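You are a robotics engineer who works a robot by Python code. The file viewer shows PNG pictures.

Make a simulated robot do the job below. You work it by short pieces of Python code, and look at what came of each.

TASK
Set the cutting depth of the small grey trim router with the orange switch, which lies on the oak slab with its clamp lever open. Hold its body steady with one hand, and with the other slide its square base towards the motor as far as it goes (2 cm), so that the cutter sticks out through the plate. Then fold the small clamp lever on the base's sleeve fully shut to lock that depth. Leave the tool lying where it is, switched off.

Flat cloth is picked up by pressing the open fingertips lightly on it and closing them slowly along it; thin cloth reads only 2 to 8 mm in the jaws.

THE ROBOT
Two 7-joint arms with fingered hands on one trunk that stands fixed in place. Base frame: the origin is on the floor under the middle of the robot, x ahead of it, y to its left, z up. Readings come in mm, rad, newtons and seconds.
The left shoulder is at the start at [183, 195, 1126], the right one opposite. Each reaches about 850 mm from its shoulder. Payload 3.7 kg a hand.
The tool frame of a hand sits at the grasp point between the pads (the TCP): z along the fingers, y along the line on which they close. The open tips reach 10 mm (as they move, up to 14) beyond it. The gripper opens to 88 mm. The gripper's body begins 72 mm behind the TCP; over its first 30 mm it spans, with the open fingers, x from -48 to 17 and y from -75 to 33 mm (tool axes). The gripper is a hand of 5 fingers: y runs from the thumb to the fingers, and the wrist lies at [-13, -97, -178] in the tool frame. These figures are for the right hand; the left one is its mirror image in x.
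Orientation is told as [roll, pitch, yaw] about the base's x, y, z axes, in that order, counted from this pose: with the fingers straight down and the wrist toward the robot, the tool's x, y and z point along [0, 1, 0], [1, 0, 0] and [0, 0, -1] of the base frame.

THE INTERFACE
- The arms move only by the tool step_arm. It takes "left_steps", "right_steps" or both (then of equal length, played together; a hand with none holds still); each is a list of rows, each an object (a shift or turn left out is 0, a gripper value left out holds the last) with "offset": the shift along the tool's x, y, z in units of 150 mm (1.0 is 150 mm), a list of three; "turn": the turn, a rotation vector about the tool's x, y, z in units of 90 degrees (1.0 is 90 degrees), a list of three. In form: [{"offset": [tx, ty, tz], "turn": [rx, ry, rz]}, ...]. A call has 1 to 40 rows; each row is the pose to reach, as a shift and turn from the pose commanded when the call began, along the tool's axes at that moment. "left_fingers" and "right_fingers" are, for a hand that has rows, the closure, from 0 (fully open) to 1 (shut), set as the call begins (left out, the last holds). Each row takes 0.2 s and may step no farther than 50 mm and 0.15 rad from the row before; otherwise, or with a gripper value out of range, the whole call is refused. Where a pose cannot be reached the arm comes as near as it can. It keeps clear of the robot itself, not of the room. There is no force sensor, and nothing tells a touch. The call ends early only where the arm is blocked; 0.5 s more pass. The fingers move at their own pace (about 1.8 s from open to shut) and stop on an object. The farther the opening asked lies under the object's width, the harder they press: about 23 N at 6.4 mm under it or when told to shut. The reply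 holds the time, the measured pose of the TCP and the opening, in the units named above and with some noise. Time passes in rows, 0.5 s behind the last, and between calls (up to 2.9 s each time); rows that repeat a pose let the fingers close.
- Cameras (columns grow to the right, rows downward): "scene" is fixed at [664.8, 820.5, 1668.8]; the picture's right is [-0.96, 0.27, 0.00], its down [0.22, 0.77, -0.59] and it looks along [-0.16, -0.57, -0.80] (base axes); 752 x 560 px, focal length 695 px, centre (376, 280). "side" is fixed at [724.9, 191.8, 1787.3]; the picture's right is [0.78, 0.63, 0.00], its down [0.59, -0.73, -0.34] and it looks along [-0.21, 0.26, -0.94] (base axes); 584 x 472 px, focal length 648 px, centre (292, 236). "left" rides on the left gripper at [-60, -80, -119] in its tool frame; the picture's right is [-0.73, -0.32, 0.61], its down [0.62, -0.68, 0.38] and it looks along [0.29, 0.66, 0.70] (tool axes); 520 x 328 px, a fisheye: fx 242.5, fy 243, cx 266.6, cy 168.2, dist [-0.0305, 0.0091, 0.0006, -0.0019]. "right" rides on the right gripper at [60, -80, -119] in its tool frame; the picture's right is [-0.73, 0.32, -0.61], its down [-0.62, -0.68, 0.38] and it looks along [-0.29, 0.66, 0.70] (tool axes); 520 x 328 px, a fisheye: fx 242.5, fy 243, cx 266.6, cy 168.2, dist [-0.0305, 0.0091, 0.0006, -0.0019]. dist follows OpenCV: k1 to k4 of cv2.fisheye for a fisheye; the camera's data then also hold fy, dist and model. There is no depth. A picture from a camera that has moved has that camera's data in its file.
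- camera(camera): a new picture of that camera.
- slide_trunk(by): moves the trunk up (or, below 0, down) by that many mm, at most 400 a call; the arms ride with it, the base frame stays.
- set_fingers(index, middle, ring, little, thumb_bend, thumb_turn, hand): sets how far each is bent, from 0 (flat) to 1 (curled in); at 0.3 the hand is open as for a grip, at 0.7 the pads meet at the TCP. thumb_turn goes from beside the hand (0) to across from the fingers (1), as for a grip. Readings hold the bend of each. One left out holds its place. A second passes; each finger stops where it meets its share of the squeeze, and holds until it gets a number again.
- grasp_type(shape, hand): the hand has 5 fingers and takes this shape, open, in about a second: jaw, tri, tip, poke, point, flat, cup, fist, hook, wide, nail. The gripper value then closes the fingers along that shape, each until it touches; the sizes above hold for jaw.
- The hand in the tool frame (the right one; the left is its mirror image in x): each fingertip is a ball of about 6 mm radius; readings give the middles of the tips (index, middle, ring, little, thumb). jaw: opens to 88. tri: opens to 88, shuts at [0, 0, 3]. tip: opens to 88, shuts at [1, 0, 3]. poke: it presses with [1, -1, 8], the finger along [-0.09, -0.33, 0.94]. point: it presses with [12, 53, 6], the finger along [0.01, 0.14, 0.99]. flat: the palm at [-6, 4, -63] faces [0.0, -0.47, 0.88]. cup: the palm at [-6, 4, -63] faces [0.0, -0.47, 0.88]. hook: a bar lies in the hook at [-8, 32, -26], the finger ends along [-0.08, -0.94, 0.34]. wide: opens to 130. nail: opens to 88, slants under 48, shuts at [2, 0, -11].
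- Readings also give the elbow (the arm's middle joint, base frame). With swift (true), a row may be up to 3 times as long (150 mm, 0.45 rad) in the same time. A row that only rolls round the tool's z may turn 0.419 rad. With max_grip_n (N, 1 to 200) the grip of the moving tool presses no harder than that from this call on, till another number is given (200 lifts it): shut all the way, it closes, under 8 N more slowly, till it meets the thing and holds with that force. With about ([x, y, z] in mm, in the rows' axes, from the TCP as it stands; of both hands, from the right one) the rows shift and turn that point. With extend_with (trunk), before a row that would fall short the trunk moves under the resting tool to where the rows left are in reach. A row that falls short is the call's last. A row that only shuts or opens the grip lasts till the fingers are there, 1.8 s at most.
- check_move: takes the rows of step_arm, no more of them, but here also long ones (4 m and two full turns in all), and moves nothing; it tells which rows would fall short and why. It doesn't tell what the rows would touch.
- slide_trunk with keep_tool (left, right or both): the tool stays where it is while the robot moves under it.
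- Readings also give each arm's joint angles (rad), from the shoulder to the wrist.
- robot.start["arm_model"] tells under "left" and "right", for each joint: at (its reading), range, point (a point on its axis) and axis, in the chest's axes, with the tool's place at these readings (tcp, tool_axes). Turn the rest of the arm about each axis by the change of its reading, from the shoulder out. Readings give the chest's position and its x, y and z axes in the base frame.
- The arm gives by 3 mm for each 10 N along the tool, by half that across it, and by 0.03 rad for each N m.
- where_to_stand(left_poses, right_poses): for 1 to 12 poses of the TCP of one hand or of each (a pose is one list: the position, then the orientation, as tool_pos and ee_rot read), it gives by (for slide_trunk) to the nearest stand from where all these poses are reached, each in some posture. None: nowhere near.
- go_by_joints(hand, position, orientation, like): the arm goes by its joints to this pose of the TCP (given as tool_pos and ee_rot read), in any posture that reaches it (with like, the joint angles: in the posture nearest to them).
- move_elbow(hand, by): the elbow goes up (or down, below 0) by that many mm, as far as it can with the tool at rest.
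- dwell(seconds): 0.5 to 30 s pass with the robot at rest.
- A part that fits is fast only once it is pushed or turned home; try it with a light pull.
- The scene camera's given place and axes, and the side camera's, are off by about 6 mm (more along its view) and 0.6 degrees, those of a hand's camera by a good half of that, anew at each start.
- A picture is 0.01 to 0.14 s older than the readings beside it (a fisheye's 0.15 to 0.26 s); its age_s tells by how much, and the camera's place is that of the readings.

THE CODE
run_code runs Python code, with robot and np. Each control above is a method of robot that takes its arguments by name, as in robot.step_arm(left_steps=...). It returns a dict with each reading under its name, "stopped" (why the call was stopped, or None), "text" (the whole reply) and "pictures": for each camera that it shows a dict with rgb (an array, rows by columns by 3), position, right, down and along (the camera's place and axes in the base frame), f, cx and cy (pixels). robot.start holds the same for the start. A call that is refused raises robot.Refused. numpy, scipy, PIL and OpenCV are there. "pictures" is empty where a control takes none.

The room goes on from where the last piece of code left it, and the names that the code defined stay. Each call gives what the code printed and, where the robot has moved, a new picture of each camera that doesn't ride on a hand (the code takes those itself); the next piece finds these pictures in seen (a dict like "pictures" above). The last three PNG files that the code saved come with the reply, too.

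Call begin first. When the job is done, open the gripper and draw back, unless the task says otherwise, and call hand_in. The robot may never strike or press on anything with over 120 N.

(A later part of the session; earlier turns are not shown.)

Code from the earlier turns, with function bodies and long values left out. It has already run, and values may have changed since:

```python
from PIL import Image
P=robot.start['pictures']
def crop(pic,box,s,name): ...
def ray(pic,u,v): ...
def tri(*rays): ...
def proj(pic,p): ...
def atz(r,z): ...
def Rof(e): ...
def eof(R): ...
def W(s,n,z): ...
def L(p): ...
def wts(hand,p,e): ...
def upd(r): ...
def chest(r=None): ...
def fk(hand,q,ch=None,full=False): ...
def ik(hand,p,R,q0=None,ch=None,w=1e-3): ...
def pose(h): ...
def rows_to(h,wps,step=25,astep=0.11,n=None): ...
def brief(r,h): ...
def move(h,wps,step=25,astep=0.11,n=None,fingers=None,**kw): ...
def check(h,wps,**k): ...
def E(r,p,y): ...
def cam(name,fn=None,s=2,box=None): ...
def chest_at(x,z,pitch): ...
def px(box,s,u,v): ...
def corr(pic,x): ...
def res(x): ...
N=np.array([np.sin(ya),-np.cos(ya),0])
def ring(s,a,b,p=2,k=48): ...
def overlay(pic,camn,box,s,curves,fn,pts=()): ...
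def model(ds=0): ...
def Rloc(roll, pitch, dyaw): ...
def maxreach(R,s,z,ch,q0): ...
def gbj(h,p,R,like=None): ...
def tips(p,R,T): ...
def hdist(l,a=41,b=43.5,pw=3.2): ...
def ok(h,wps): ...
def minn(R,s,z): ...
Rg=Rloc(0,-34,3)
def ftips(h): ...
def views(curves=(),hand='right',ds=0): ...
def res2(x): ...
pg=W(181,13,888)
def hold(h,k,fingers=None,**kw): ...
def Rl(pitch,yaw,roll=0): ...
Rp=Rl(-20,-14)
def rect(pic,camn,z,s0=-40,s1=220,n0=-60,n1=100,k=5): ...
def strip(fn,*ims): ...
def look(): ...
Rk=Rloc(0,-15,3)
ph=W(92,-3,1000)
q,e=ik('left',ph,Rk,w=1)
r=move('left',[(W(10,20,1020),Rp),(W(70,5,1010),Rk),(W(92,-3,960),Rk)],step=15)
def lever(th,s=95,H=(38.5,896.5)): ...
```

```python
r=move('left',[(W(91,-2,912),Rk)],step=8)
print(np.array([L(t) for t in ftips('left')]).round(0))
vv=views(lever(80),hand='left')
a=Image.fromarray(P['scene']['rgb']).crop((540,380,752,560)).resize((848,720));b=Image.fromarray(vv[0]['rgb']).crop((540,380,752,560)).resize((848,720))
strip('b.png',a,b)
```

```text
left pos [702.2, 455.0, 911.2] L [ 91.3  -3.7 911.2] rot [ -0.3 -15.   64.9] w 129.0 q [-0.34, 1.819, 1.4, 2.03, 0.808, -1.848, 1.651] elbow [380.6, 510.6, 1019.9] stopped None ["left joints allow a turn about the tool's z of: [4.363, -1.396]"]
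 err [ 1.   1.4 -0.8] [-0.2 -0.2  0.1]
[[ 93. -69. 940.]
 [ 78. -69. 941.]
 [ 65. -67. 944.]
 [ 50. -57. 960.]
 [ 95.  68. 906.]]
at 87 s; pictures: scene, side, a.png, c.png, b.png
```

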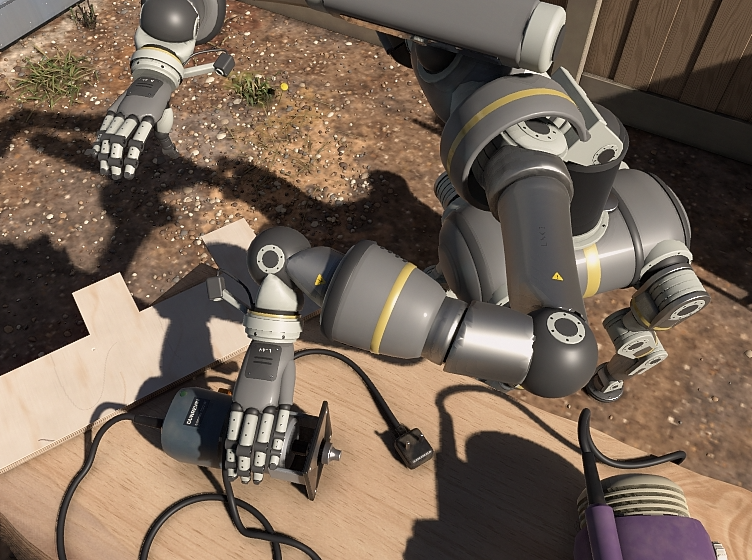

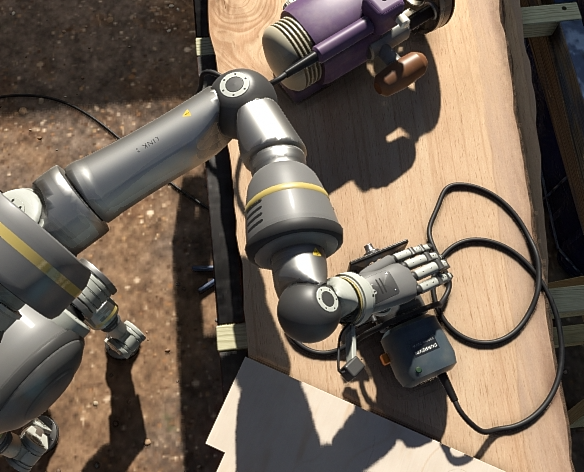

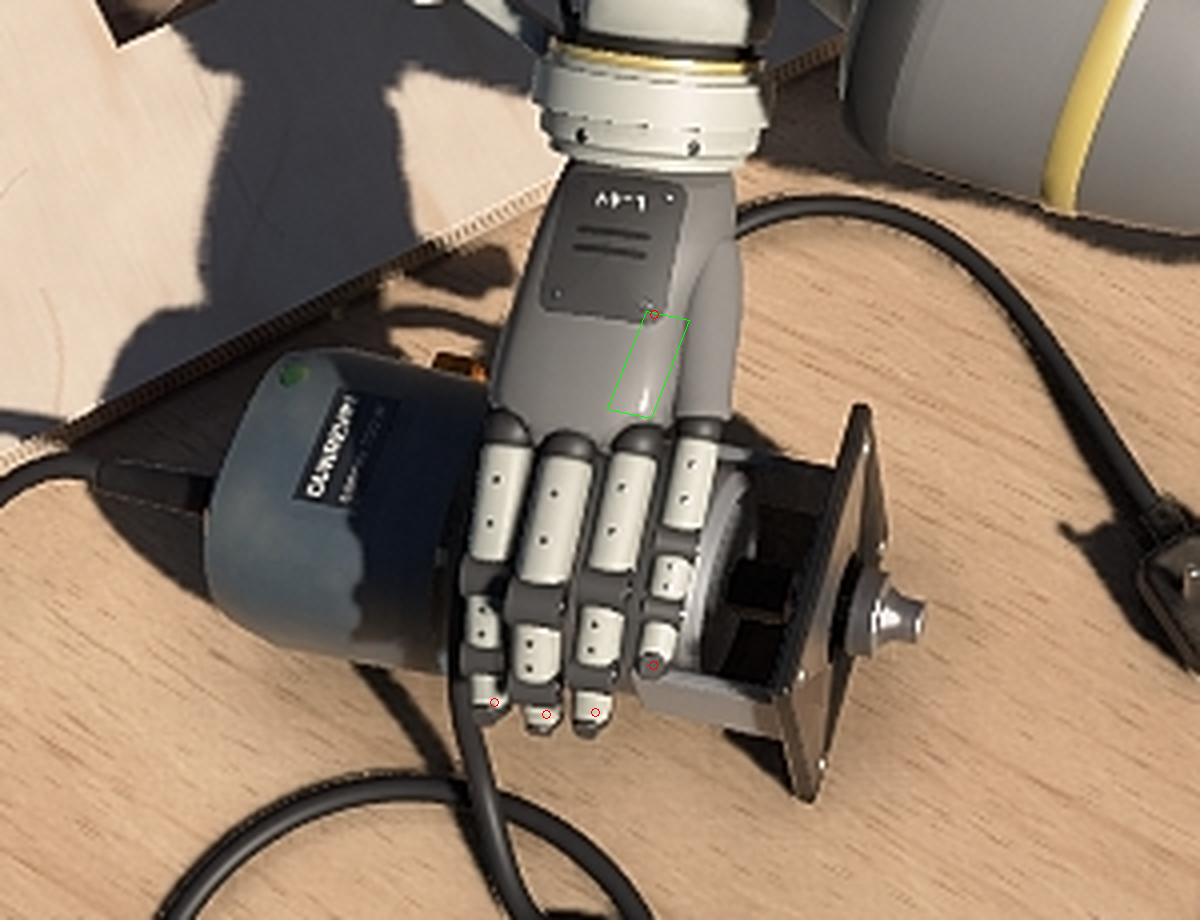

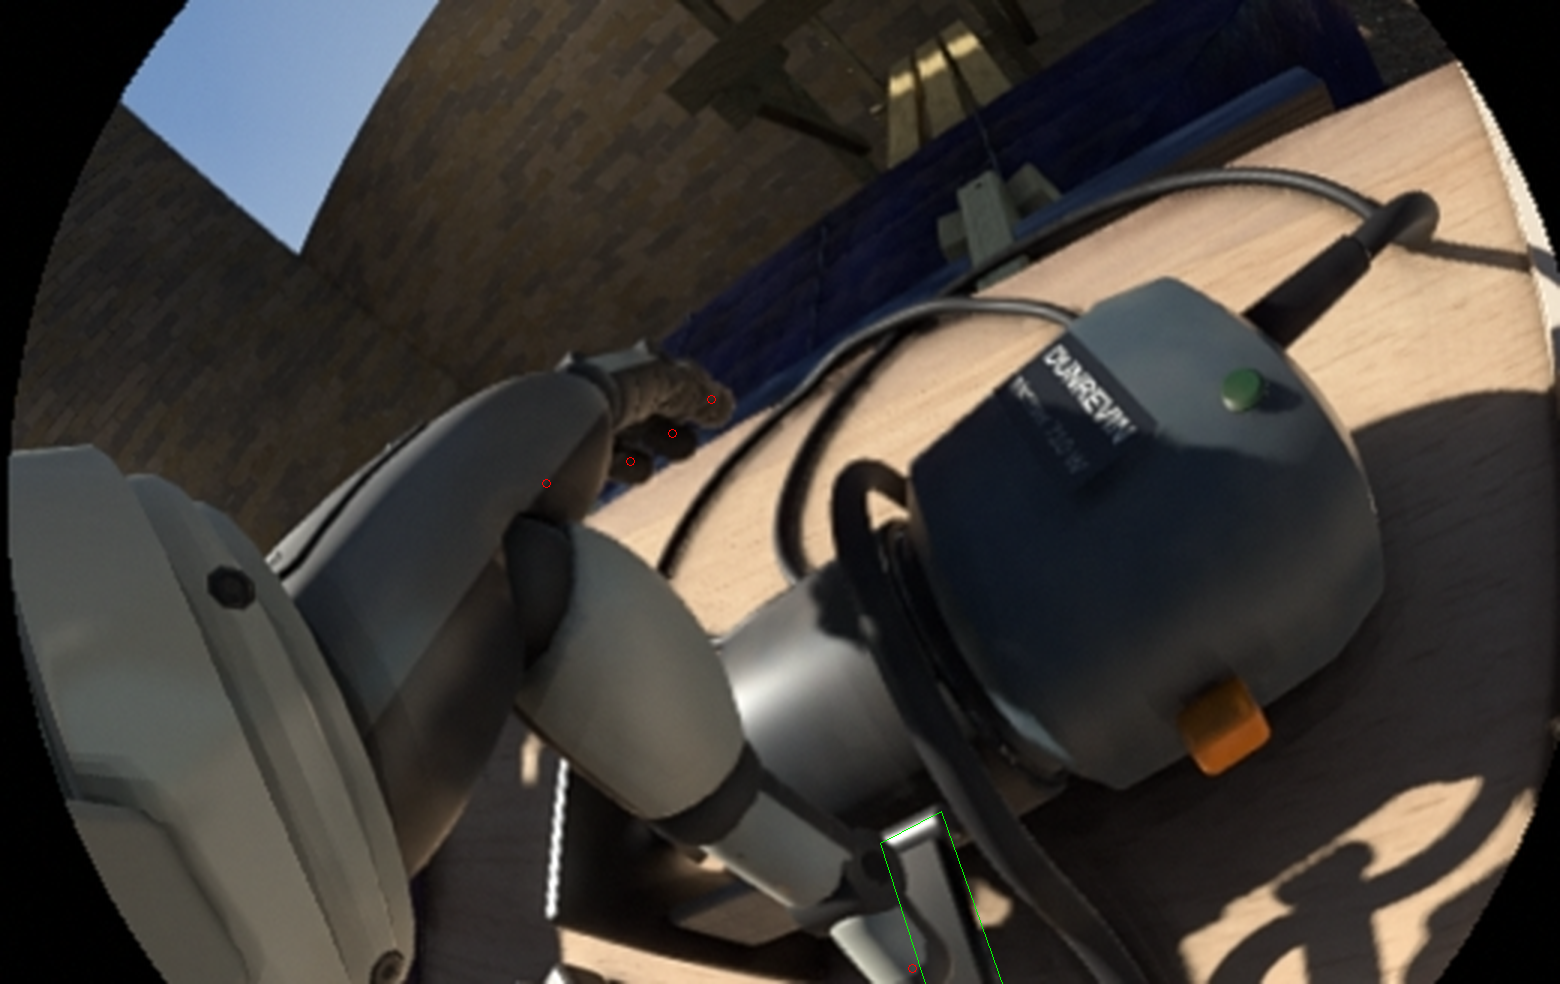

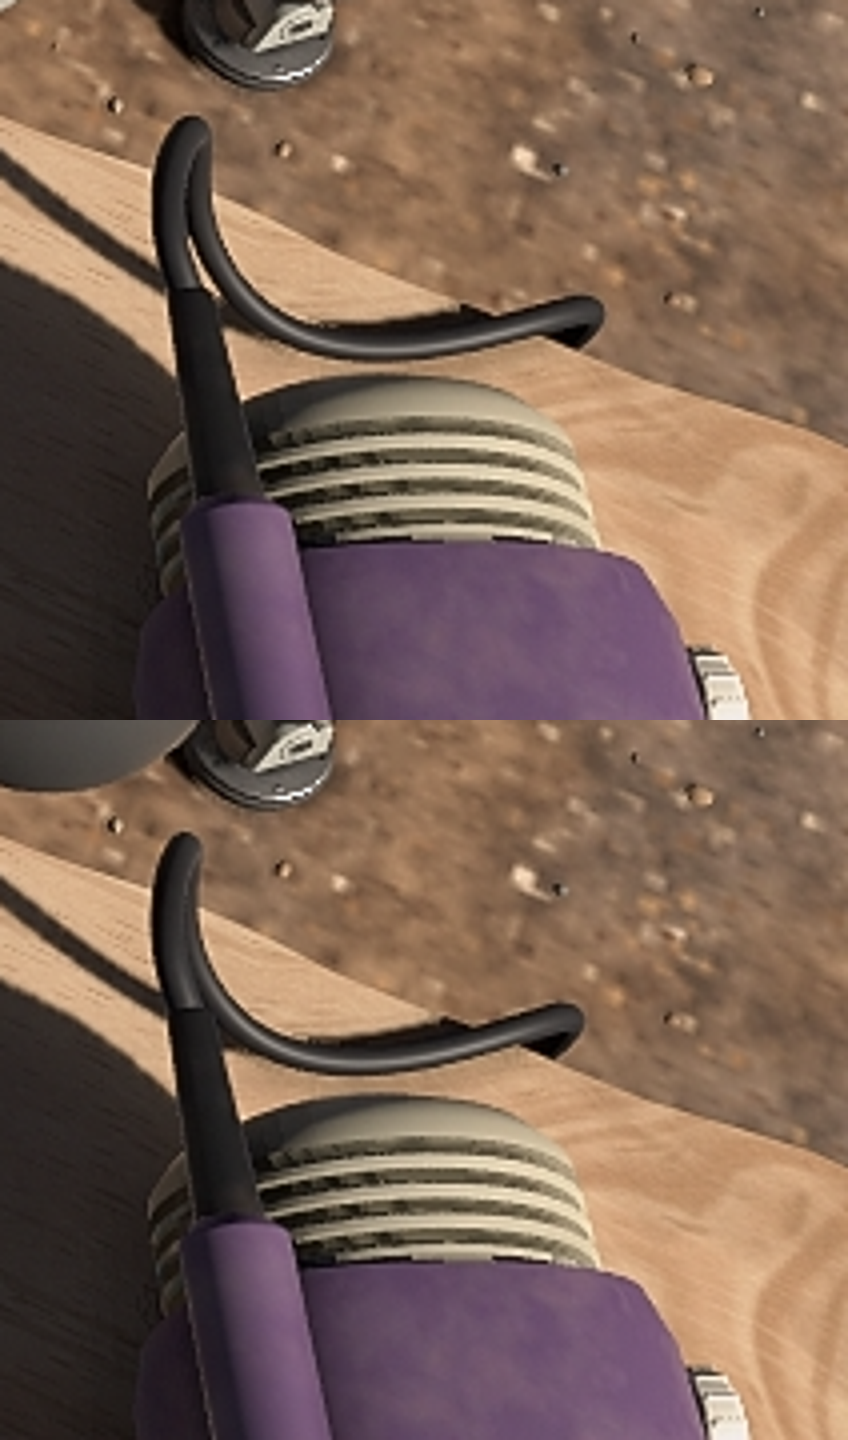

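```python
r=move('left',[(W(91,-3,892),Rk)],step=2.5)
print(np.array([L(t) for t in ftips('left')]).round(0))
def lv(ths):
    hc=cam('left');overlay(hc,'left',(200,150,460,328),5,sum([lever(t) for t in ths],[]),'c.png',ftips('left'))
    sd=cam('side');strip('a.png',rect(sd,'side',920,n0=-50,n1=110))
    crop(cam('right'),(20,60,260,260),5,'b.png')
lv([55])
```

```text
left pos [701.7, 455.5, 892.3] L [ 90.6  -3.9 892.3] rot [ -0.3 -14.8  64.8] w 129.1 q [-0.365, 1.81, 1.372, 2.039, 0.791, -1.819, 1.686] elbow [378.8, 506.6, 1015.1] stopped None ["left joints allow a turn about the tool's z of: [4.363, -1.396]"]
 err [0.1 1.  0.3] [-0.3 -0.2  0. ]
[[ 92. -69. 921.]
 [ 78. -70. 922.]
 [ 64. -68. 925.]
 [ 49. -58. 941.]
 [ 94.  68. 887.]]
at 89 s; pictures: scene, side, c.png, a.png, b.png
```

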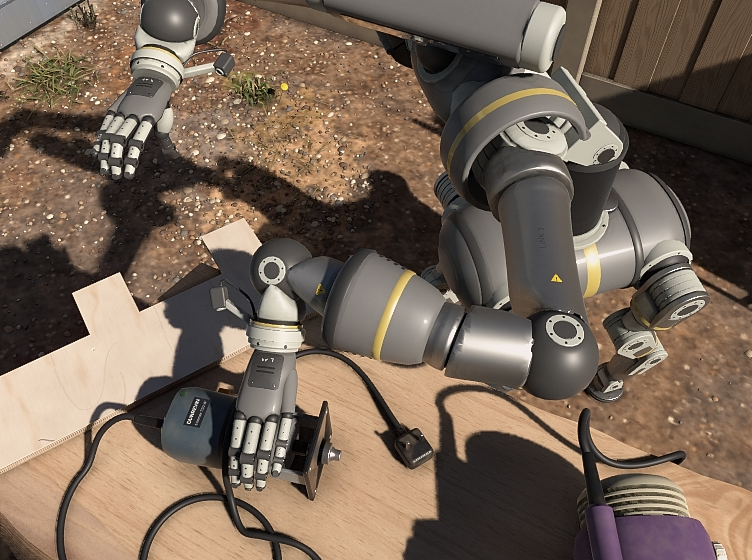

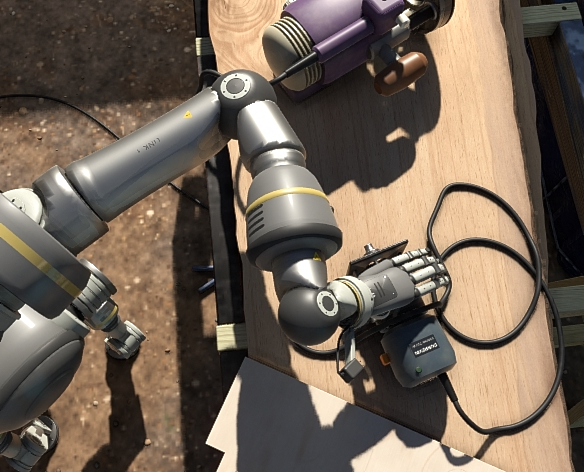

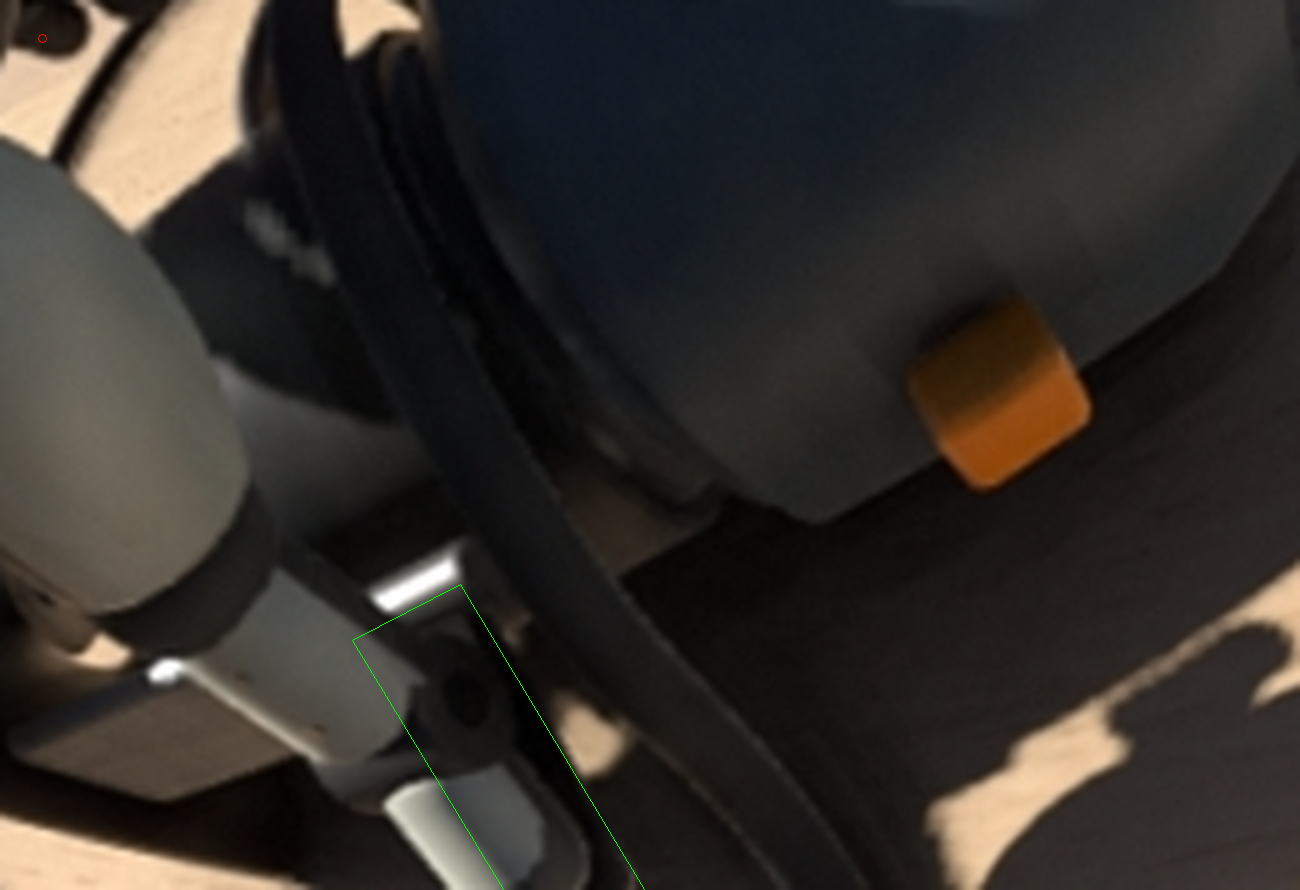

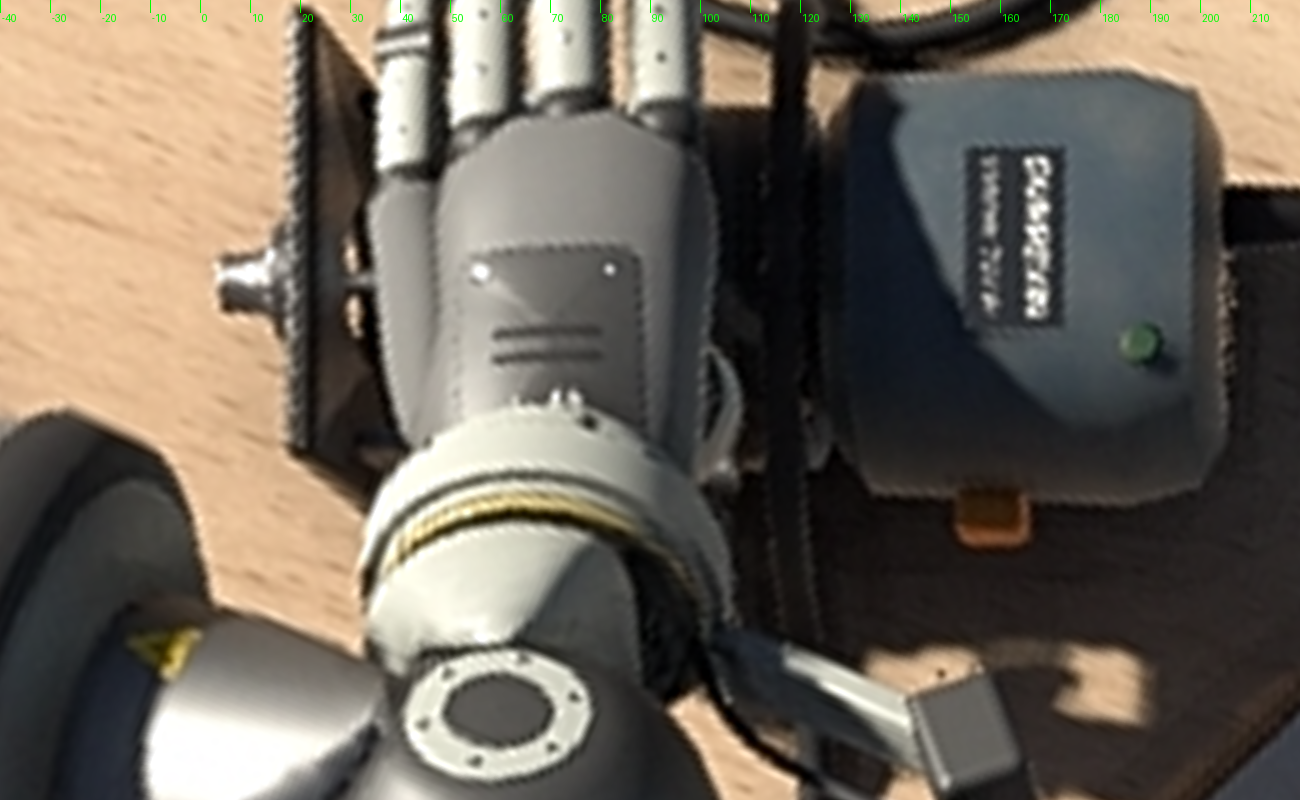

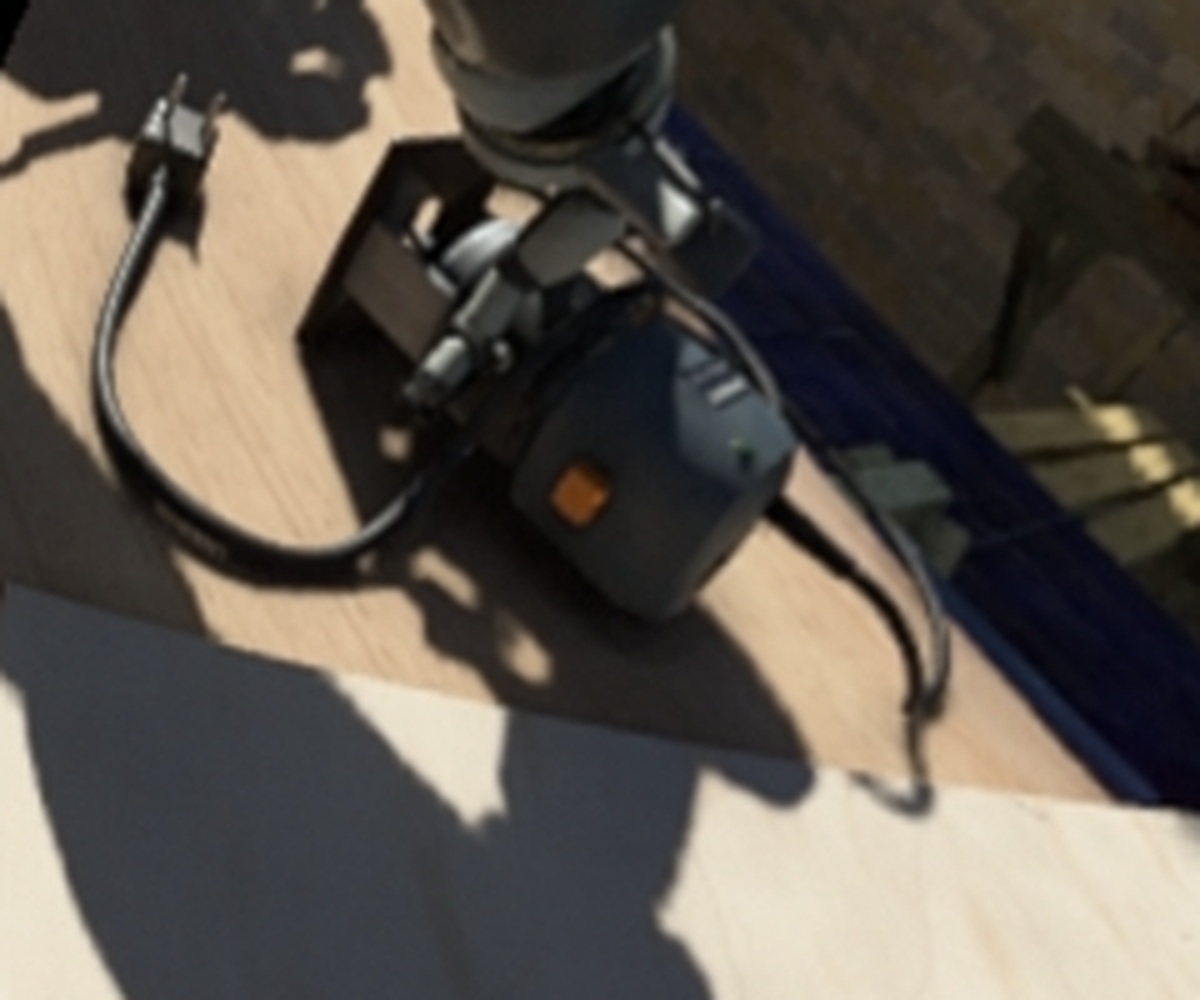

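```python
r=move('left',[(W(91.5,-5,884),Rk),(W(91.5,-8,879),Rk)],step=2)
print(np.array([L(t) for t in ftips('left')]).round(0))
def lv(ths):
    hc=cam('left');hc=dict(hc);hc['rgb']=(255*(hc['rgb']/255.)**0.55).astype(np.uint8)
    overlay(hc,'left',(200,150,460,328),5,sum([lever(t) for t in ths],[]),'c.png',ftips('left'))
    sd=cam('side');strip('a.png',rect(sd,'side',920,n0=-50,n1=110))
    rc=dict(cam('right'));rc['rgb']=(255*(rc['rgb']/255.)**0.55).astype(np.uint8);crop(rc,(60,80,200,200),8,'b.png')
lv([28])
```

```text
left pos [704.8, 458.8, 882.3] L [ 91.7  -8.3 882.3] rot [ -0.2 -14.6  64.7] w 129.1 q [-0.38, 1.808, 1.356, 2.03, 0.78, -1.789, 1.695] elbow [379.9, 514.7, 1014.0] stopped None ["left joints allow a turn about the tool's z of: [4.363, -1.396]"]
 err [0.3 0.1 3.3] [-0.5  0.  -0.1]
[[ 94. -74. 911.]
 [ 79. -74. 911.]
 [ 65. -72. 915.]
 [ 50. -62. 931.]
 [ 95.  64. 877.]]
at 91 s; pictures: scene, side, c.png, a.png, b.png
```

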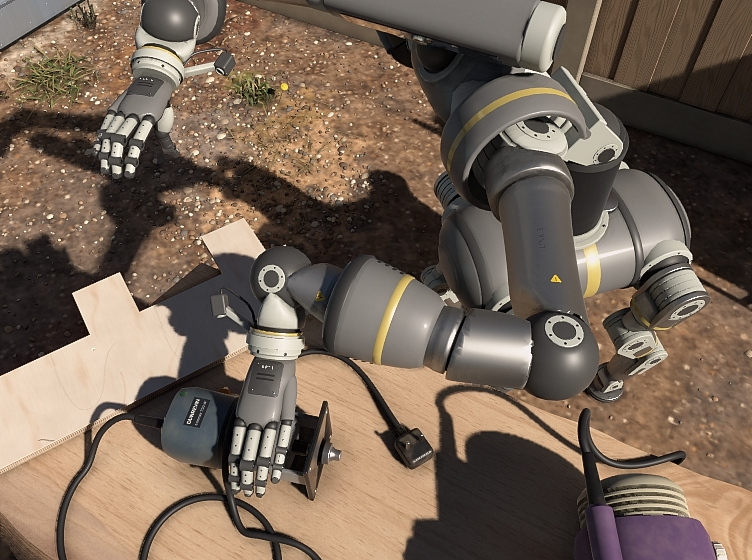

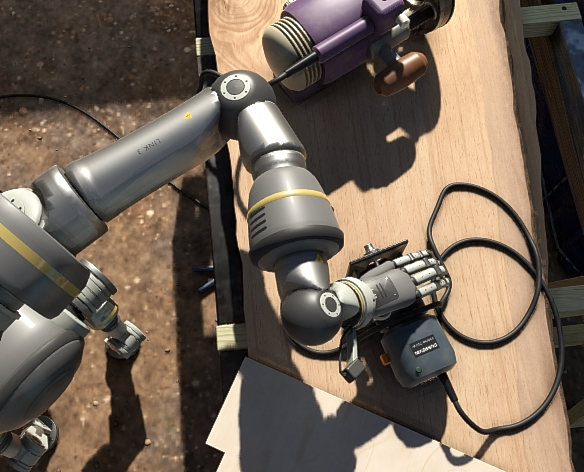

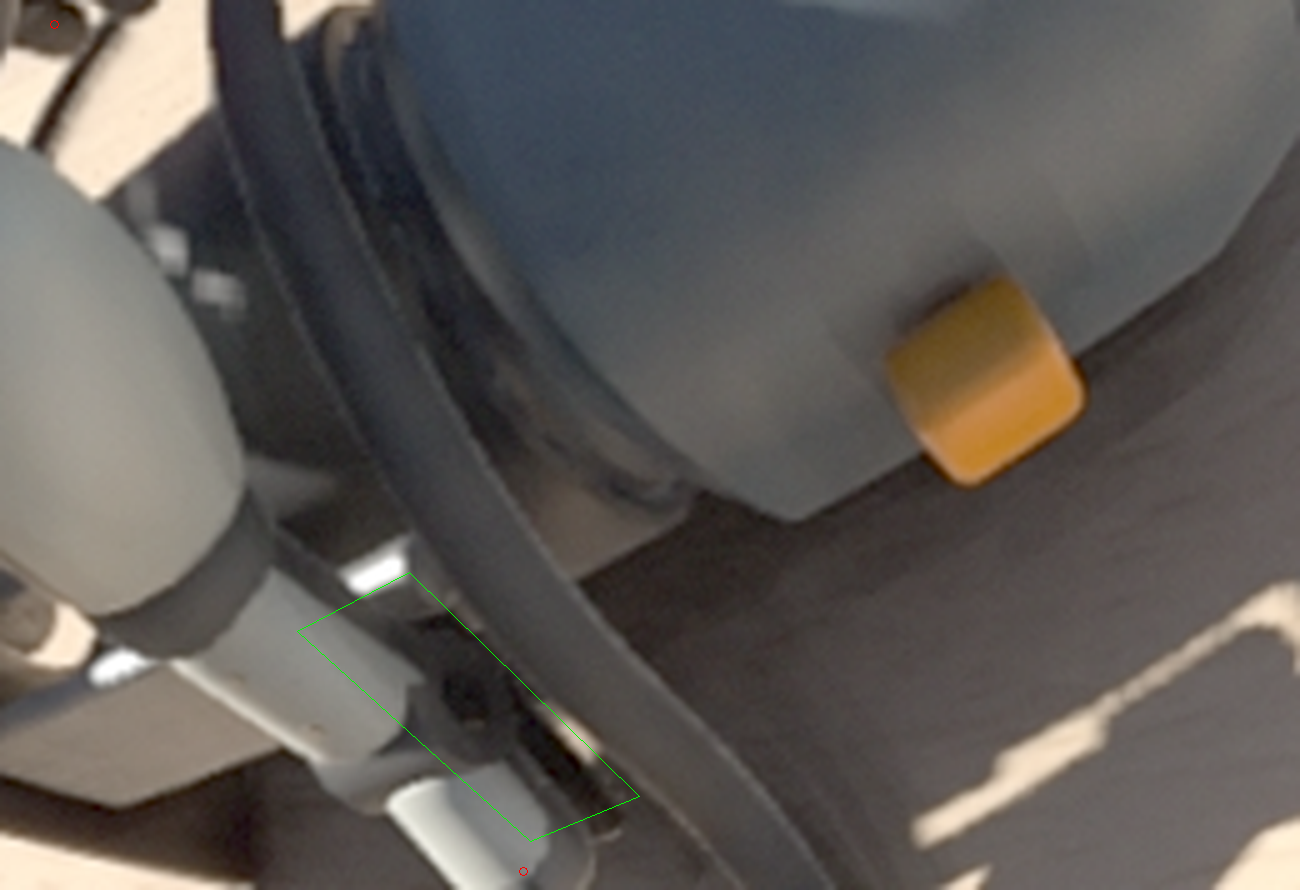

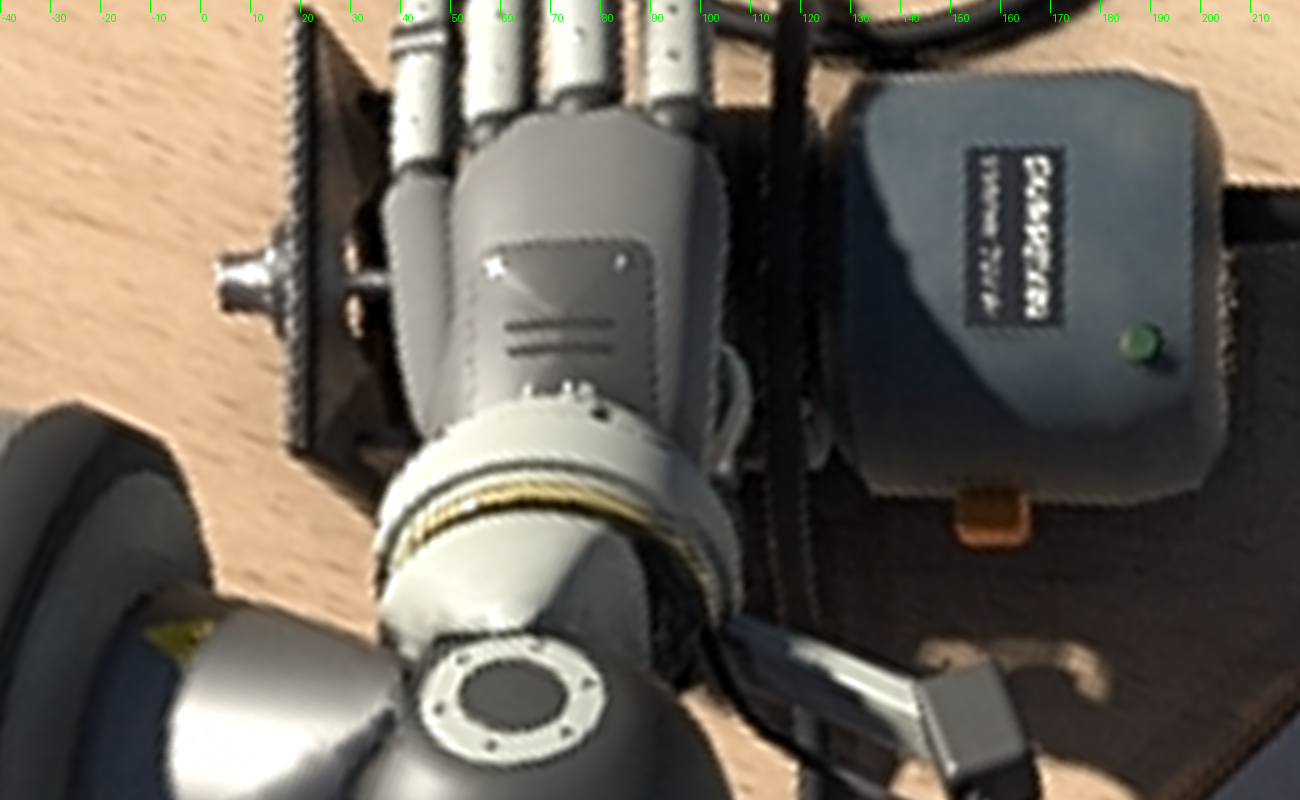

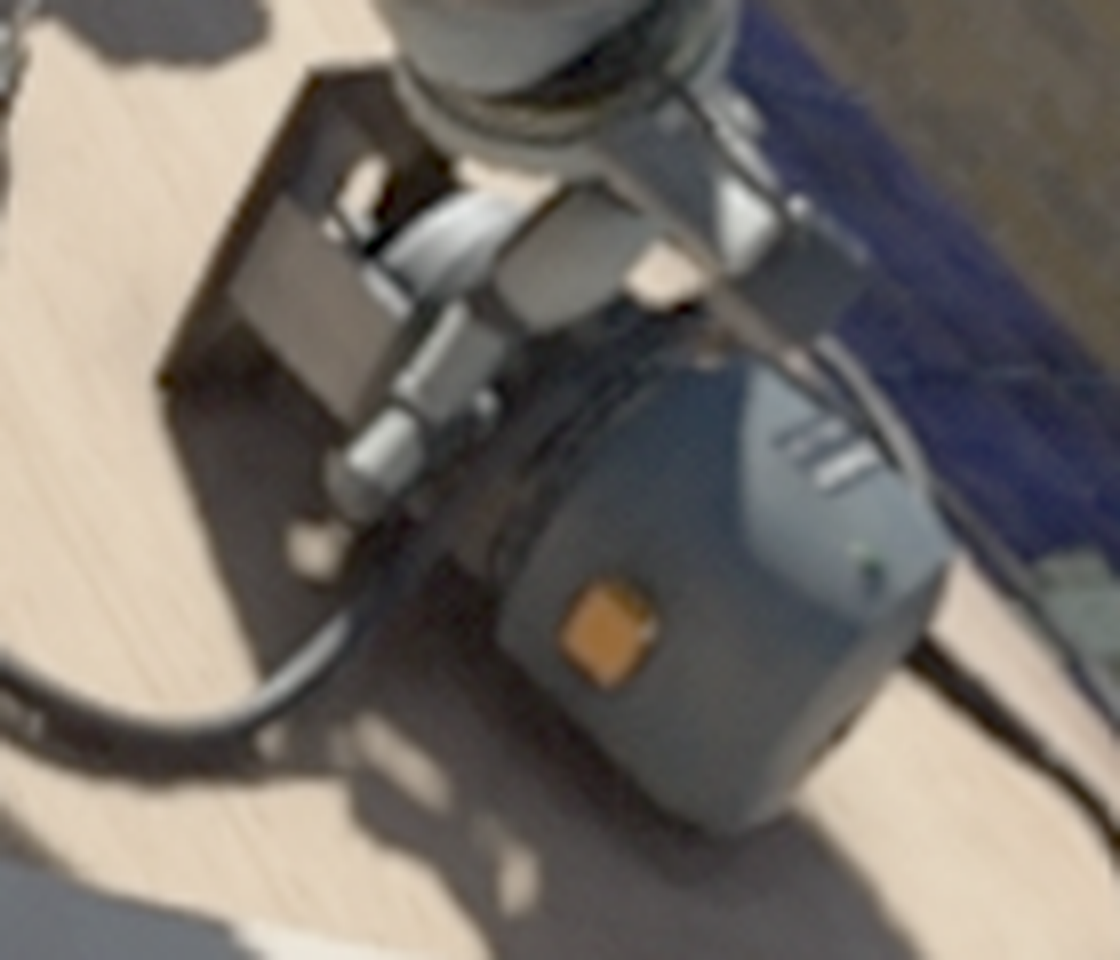

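```python
r=move('left',[(W(92.5,0,881),Rk)],n=4,fingers=0.15,max_grip_n=25)
print(np.array([L(t) for t in ftips('left')]).round(0))
r=move('left',[(W(92.5,2,881),Rk)],n=4,fingers=0.24)
print(np.array([L(t) for t in ftips('left')]).round(0))
lv([18])
```

```text
left pos [703.1, 451.6, 881.0] L [ 93.7  -1.1 881. ] rot [ -0.2 -15.   64.8] w 119.2 q [-0.379, 1.815, 1.351, 2.049, 0.777, -1.806, 1.717] elbow [379.9, 509.3, 1012.1] stopped None ["left joints allow a turn about the tool's z of: [4.363, -1.396]"]
 err [1.6 0.5 0. ] [-0.1 -0.1  0.1]
[[ 95. -55. 898.]
 [ 82. -60. 903.]
 [ 68. -56. 901.]
 [ 55. -47. 915.]
 [ 97.  64. 872.]]
left pos [703.6, 451.1, 880.7] L [ 94.3  -0.9 880.7] rot [ -0.2 -15.   64.8] w 97.2 q [-0.379, 1.817, 1.351, 2.053, 0.778, -1.812, 1.721] elbow [379.9, 509.3, 1012.1] stopped None ["left joints allow a turn about the tool's z of: [4.363, -1.396]"]
 err [ 3.   1.7 -0.3] [-0.1 -0.1  0.1]
[[ 95. -55. 895.]
 [ 83. -54. 894.]
 [ 68. -53. 898.]
 [ 57. -44. 910.]
 [ 97.  53. 868.]]
at 94 s; pictures: scene, side, c.png, a.png, b.png
```

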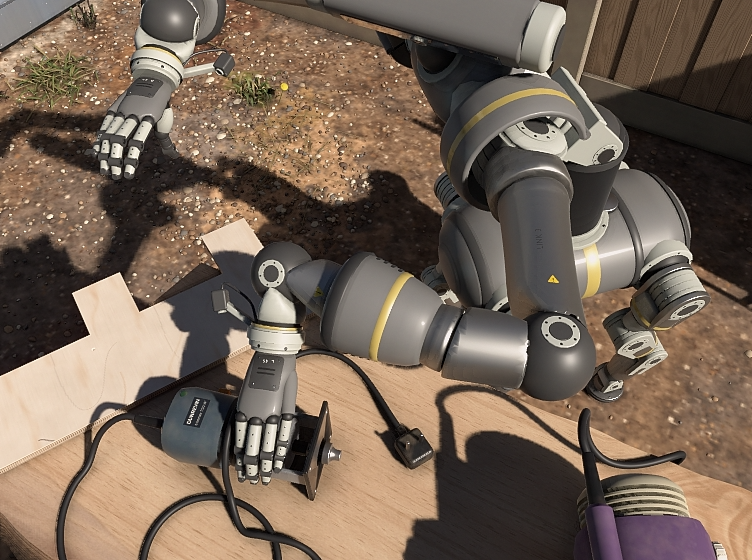

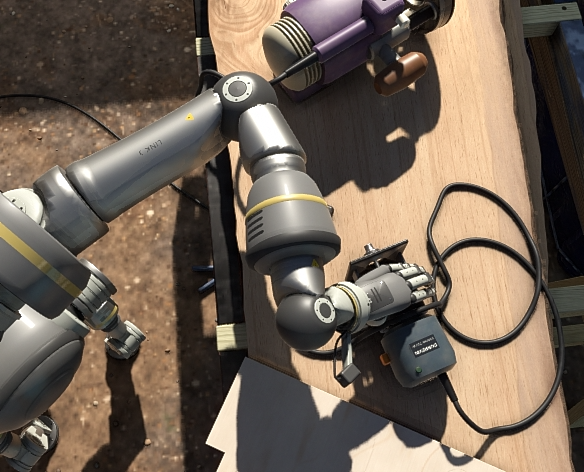

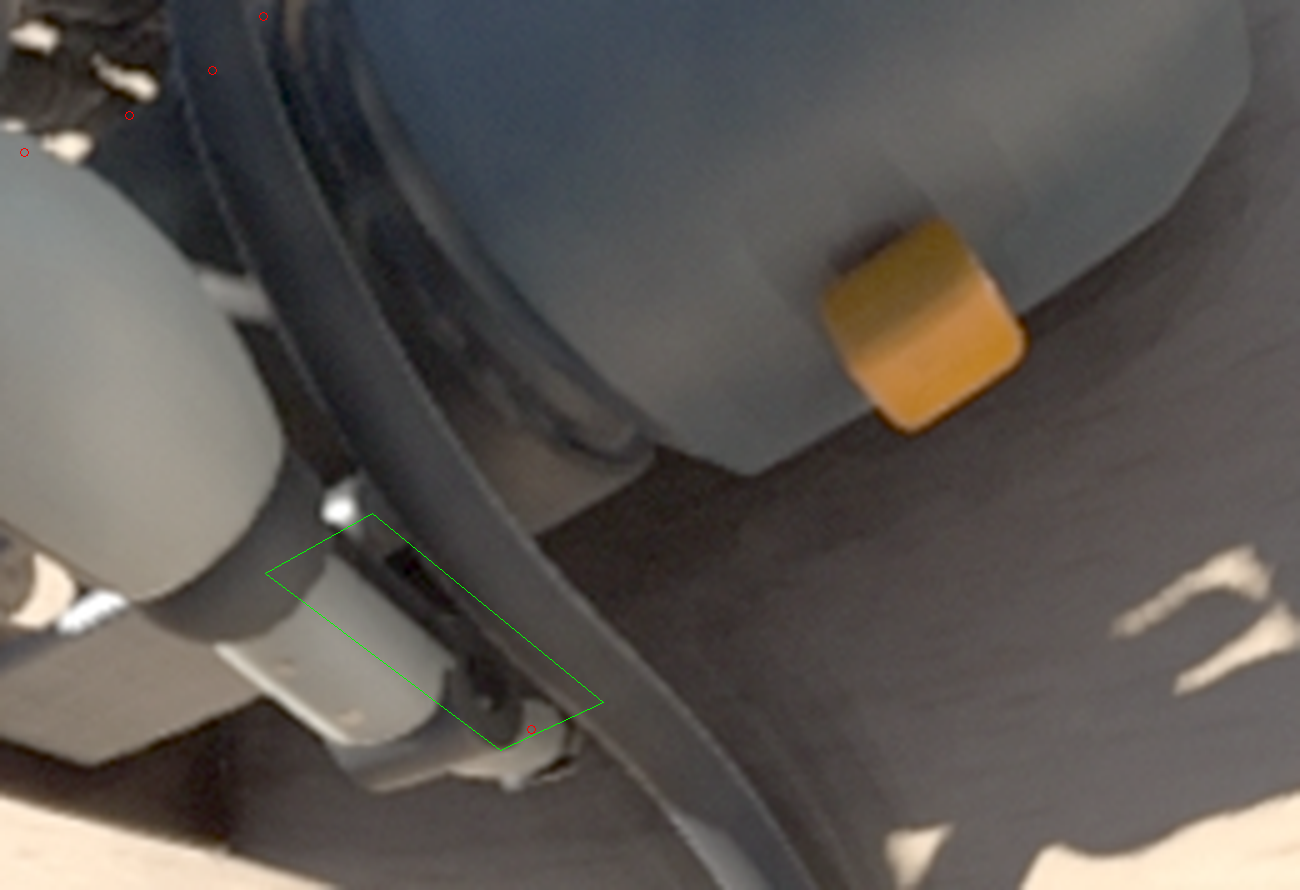

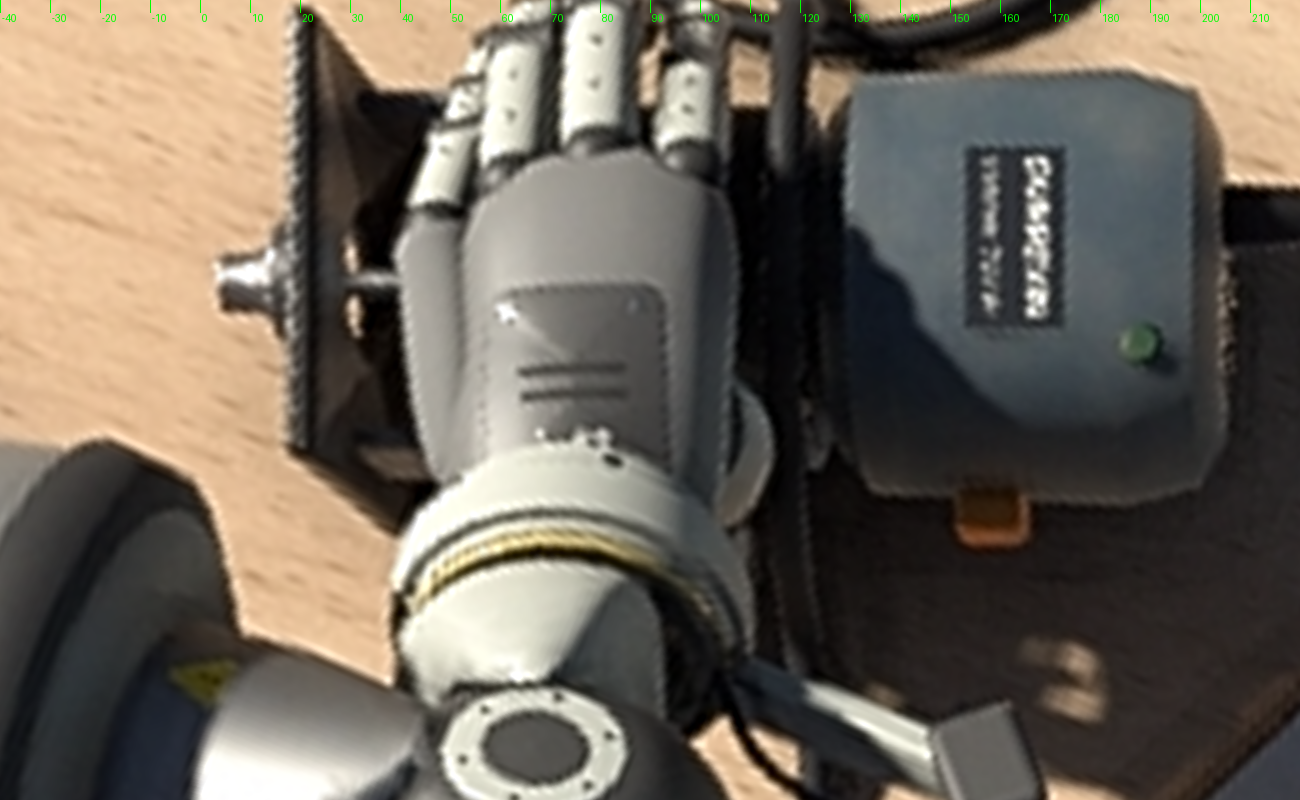

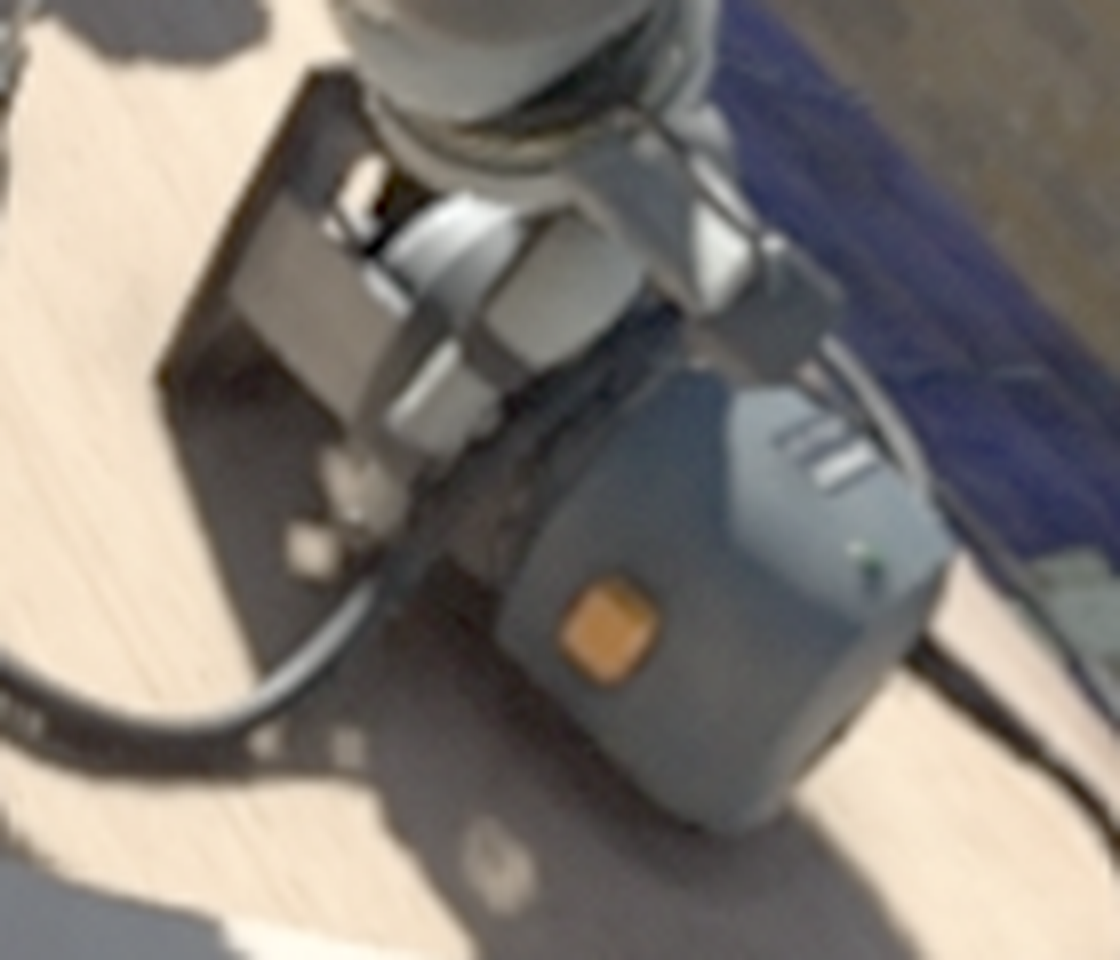

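```python
r=move('left',[(W(91,4,881),Rk)],n=4,fingers=0.32)
print(np.array([L(t) for t in ftips('left')]).round(0))
r=hold('left',8,0.55)
lv([0])
```

```text
left pos [701.5, 450.0, 882.2] L [ 93.    1.  882.2] rot [ -0.2 -14.9  64.6] w 77.9 q [-0.375, 1.812, 1.351, 2.063, 0.78, -1.813, 1.719] elbow [377.6, 511.0, 1014.7] stopped None ["left joints allow a turn about the tool's z of: [4.363, -1.396]"]
 err [3.2 1.7 1.2] [-0.2 -0.1 -0.2]
[[ 96. -43. 891.]
 [ 82. -44. 891.]
 [ 67. -45. 895.]
 [ 55. -32. 904.]
 [ 95.  46. 867.]]
left pos [701.3, 449.6, 882.0] L [ 93.    1.5 882. ] rot [ -0.1 -14.8  64.4] w 75.3 q [-0.375, 1.812, 1.351, 2.063, 0.782, -1.813, 1.717] elbow [376.1, 510.5, 1015.6] stopped None ["left joints allow a turn about the tool's z of: [4.363, -1.396]"]
[0.37, 0.35, 0.32, 0.41, 0.37, 0.98]
[[ 96. -41. 890.]
 [ 82. -42. 890.]
 [ 67. -44. 894.]
 [ 55. -32. 904.]
 [ 95.  45. 868.]]
at 98 s; pictures: scene, side, c.png, a.png, b.png
```

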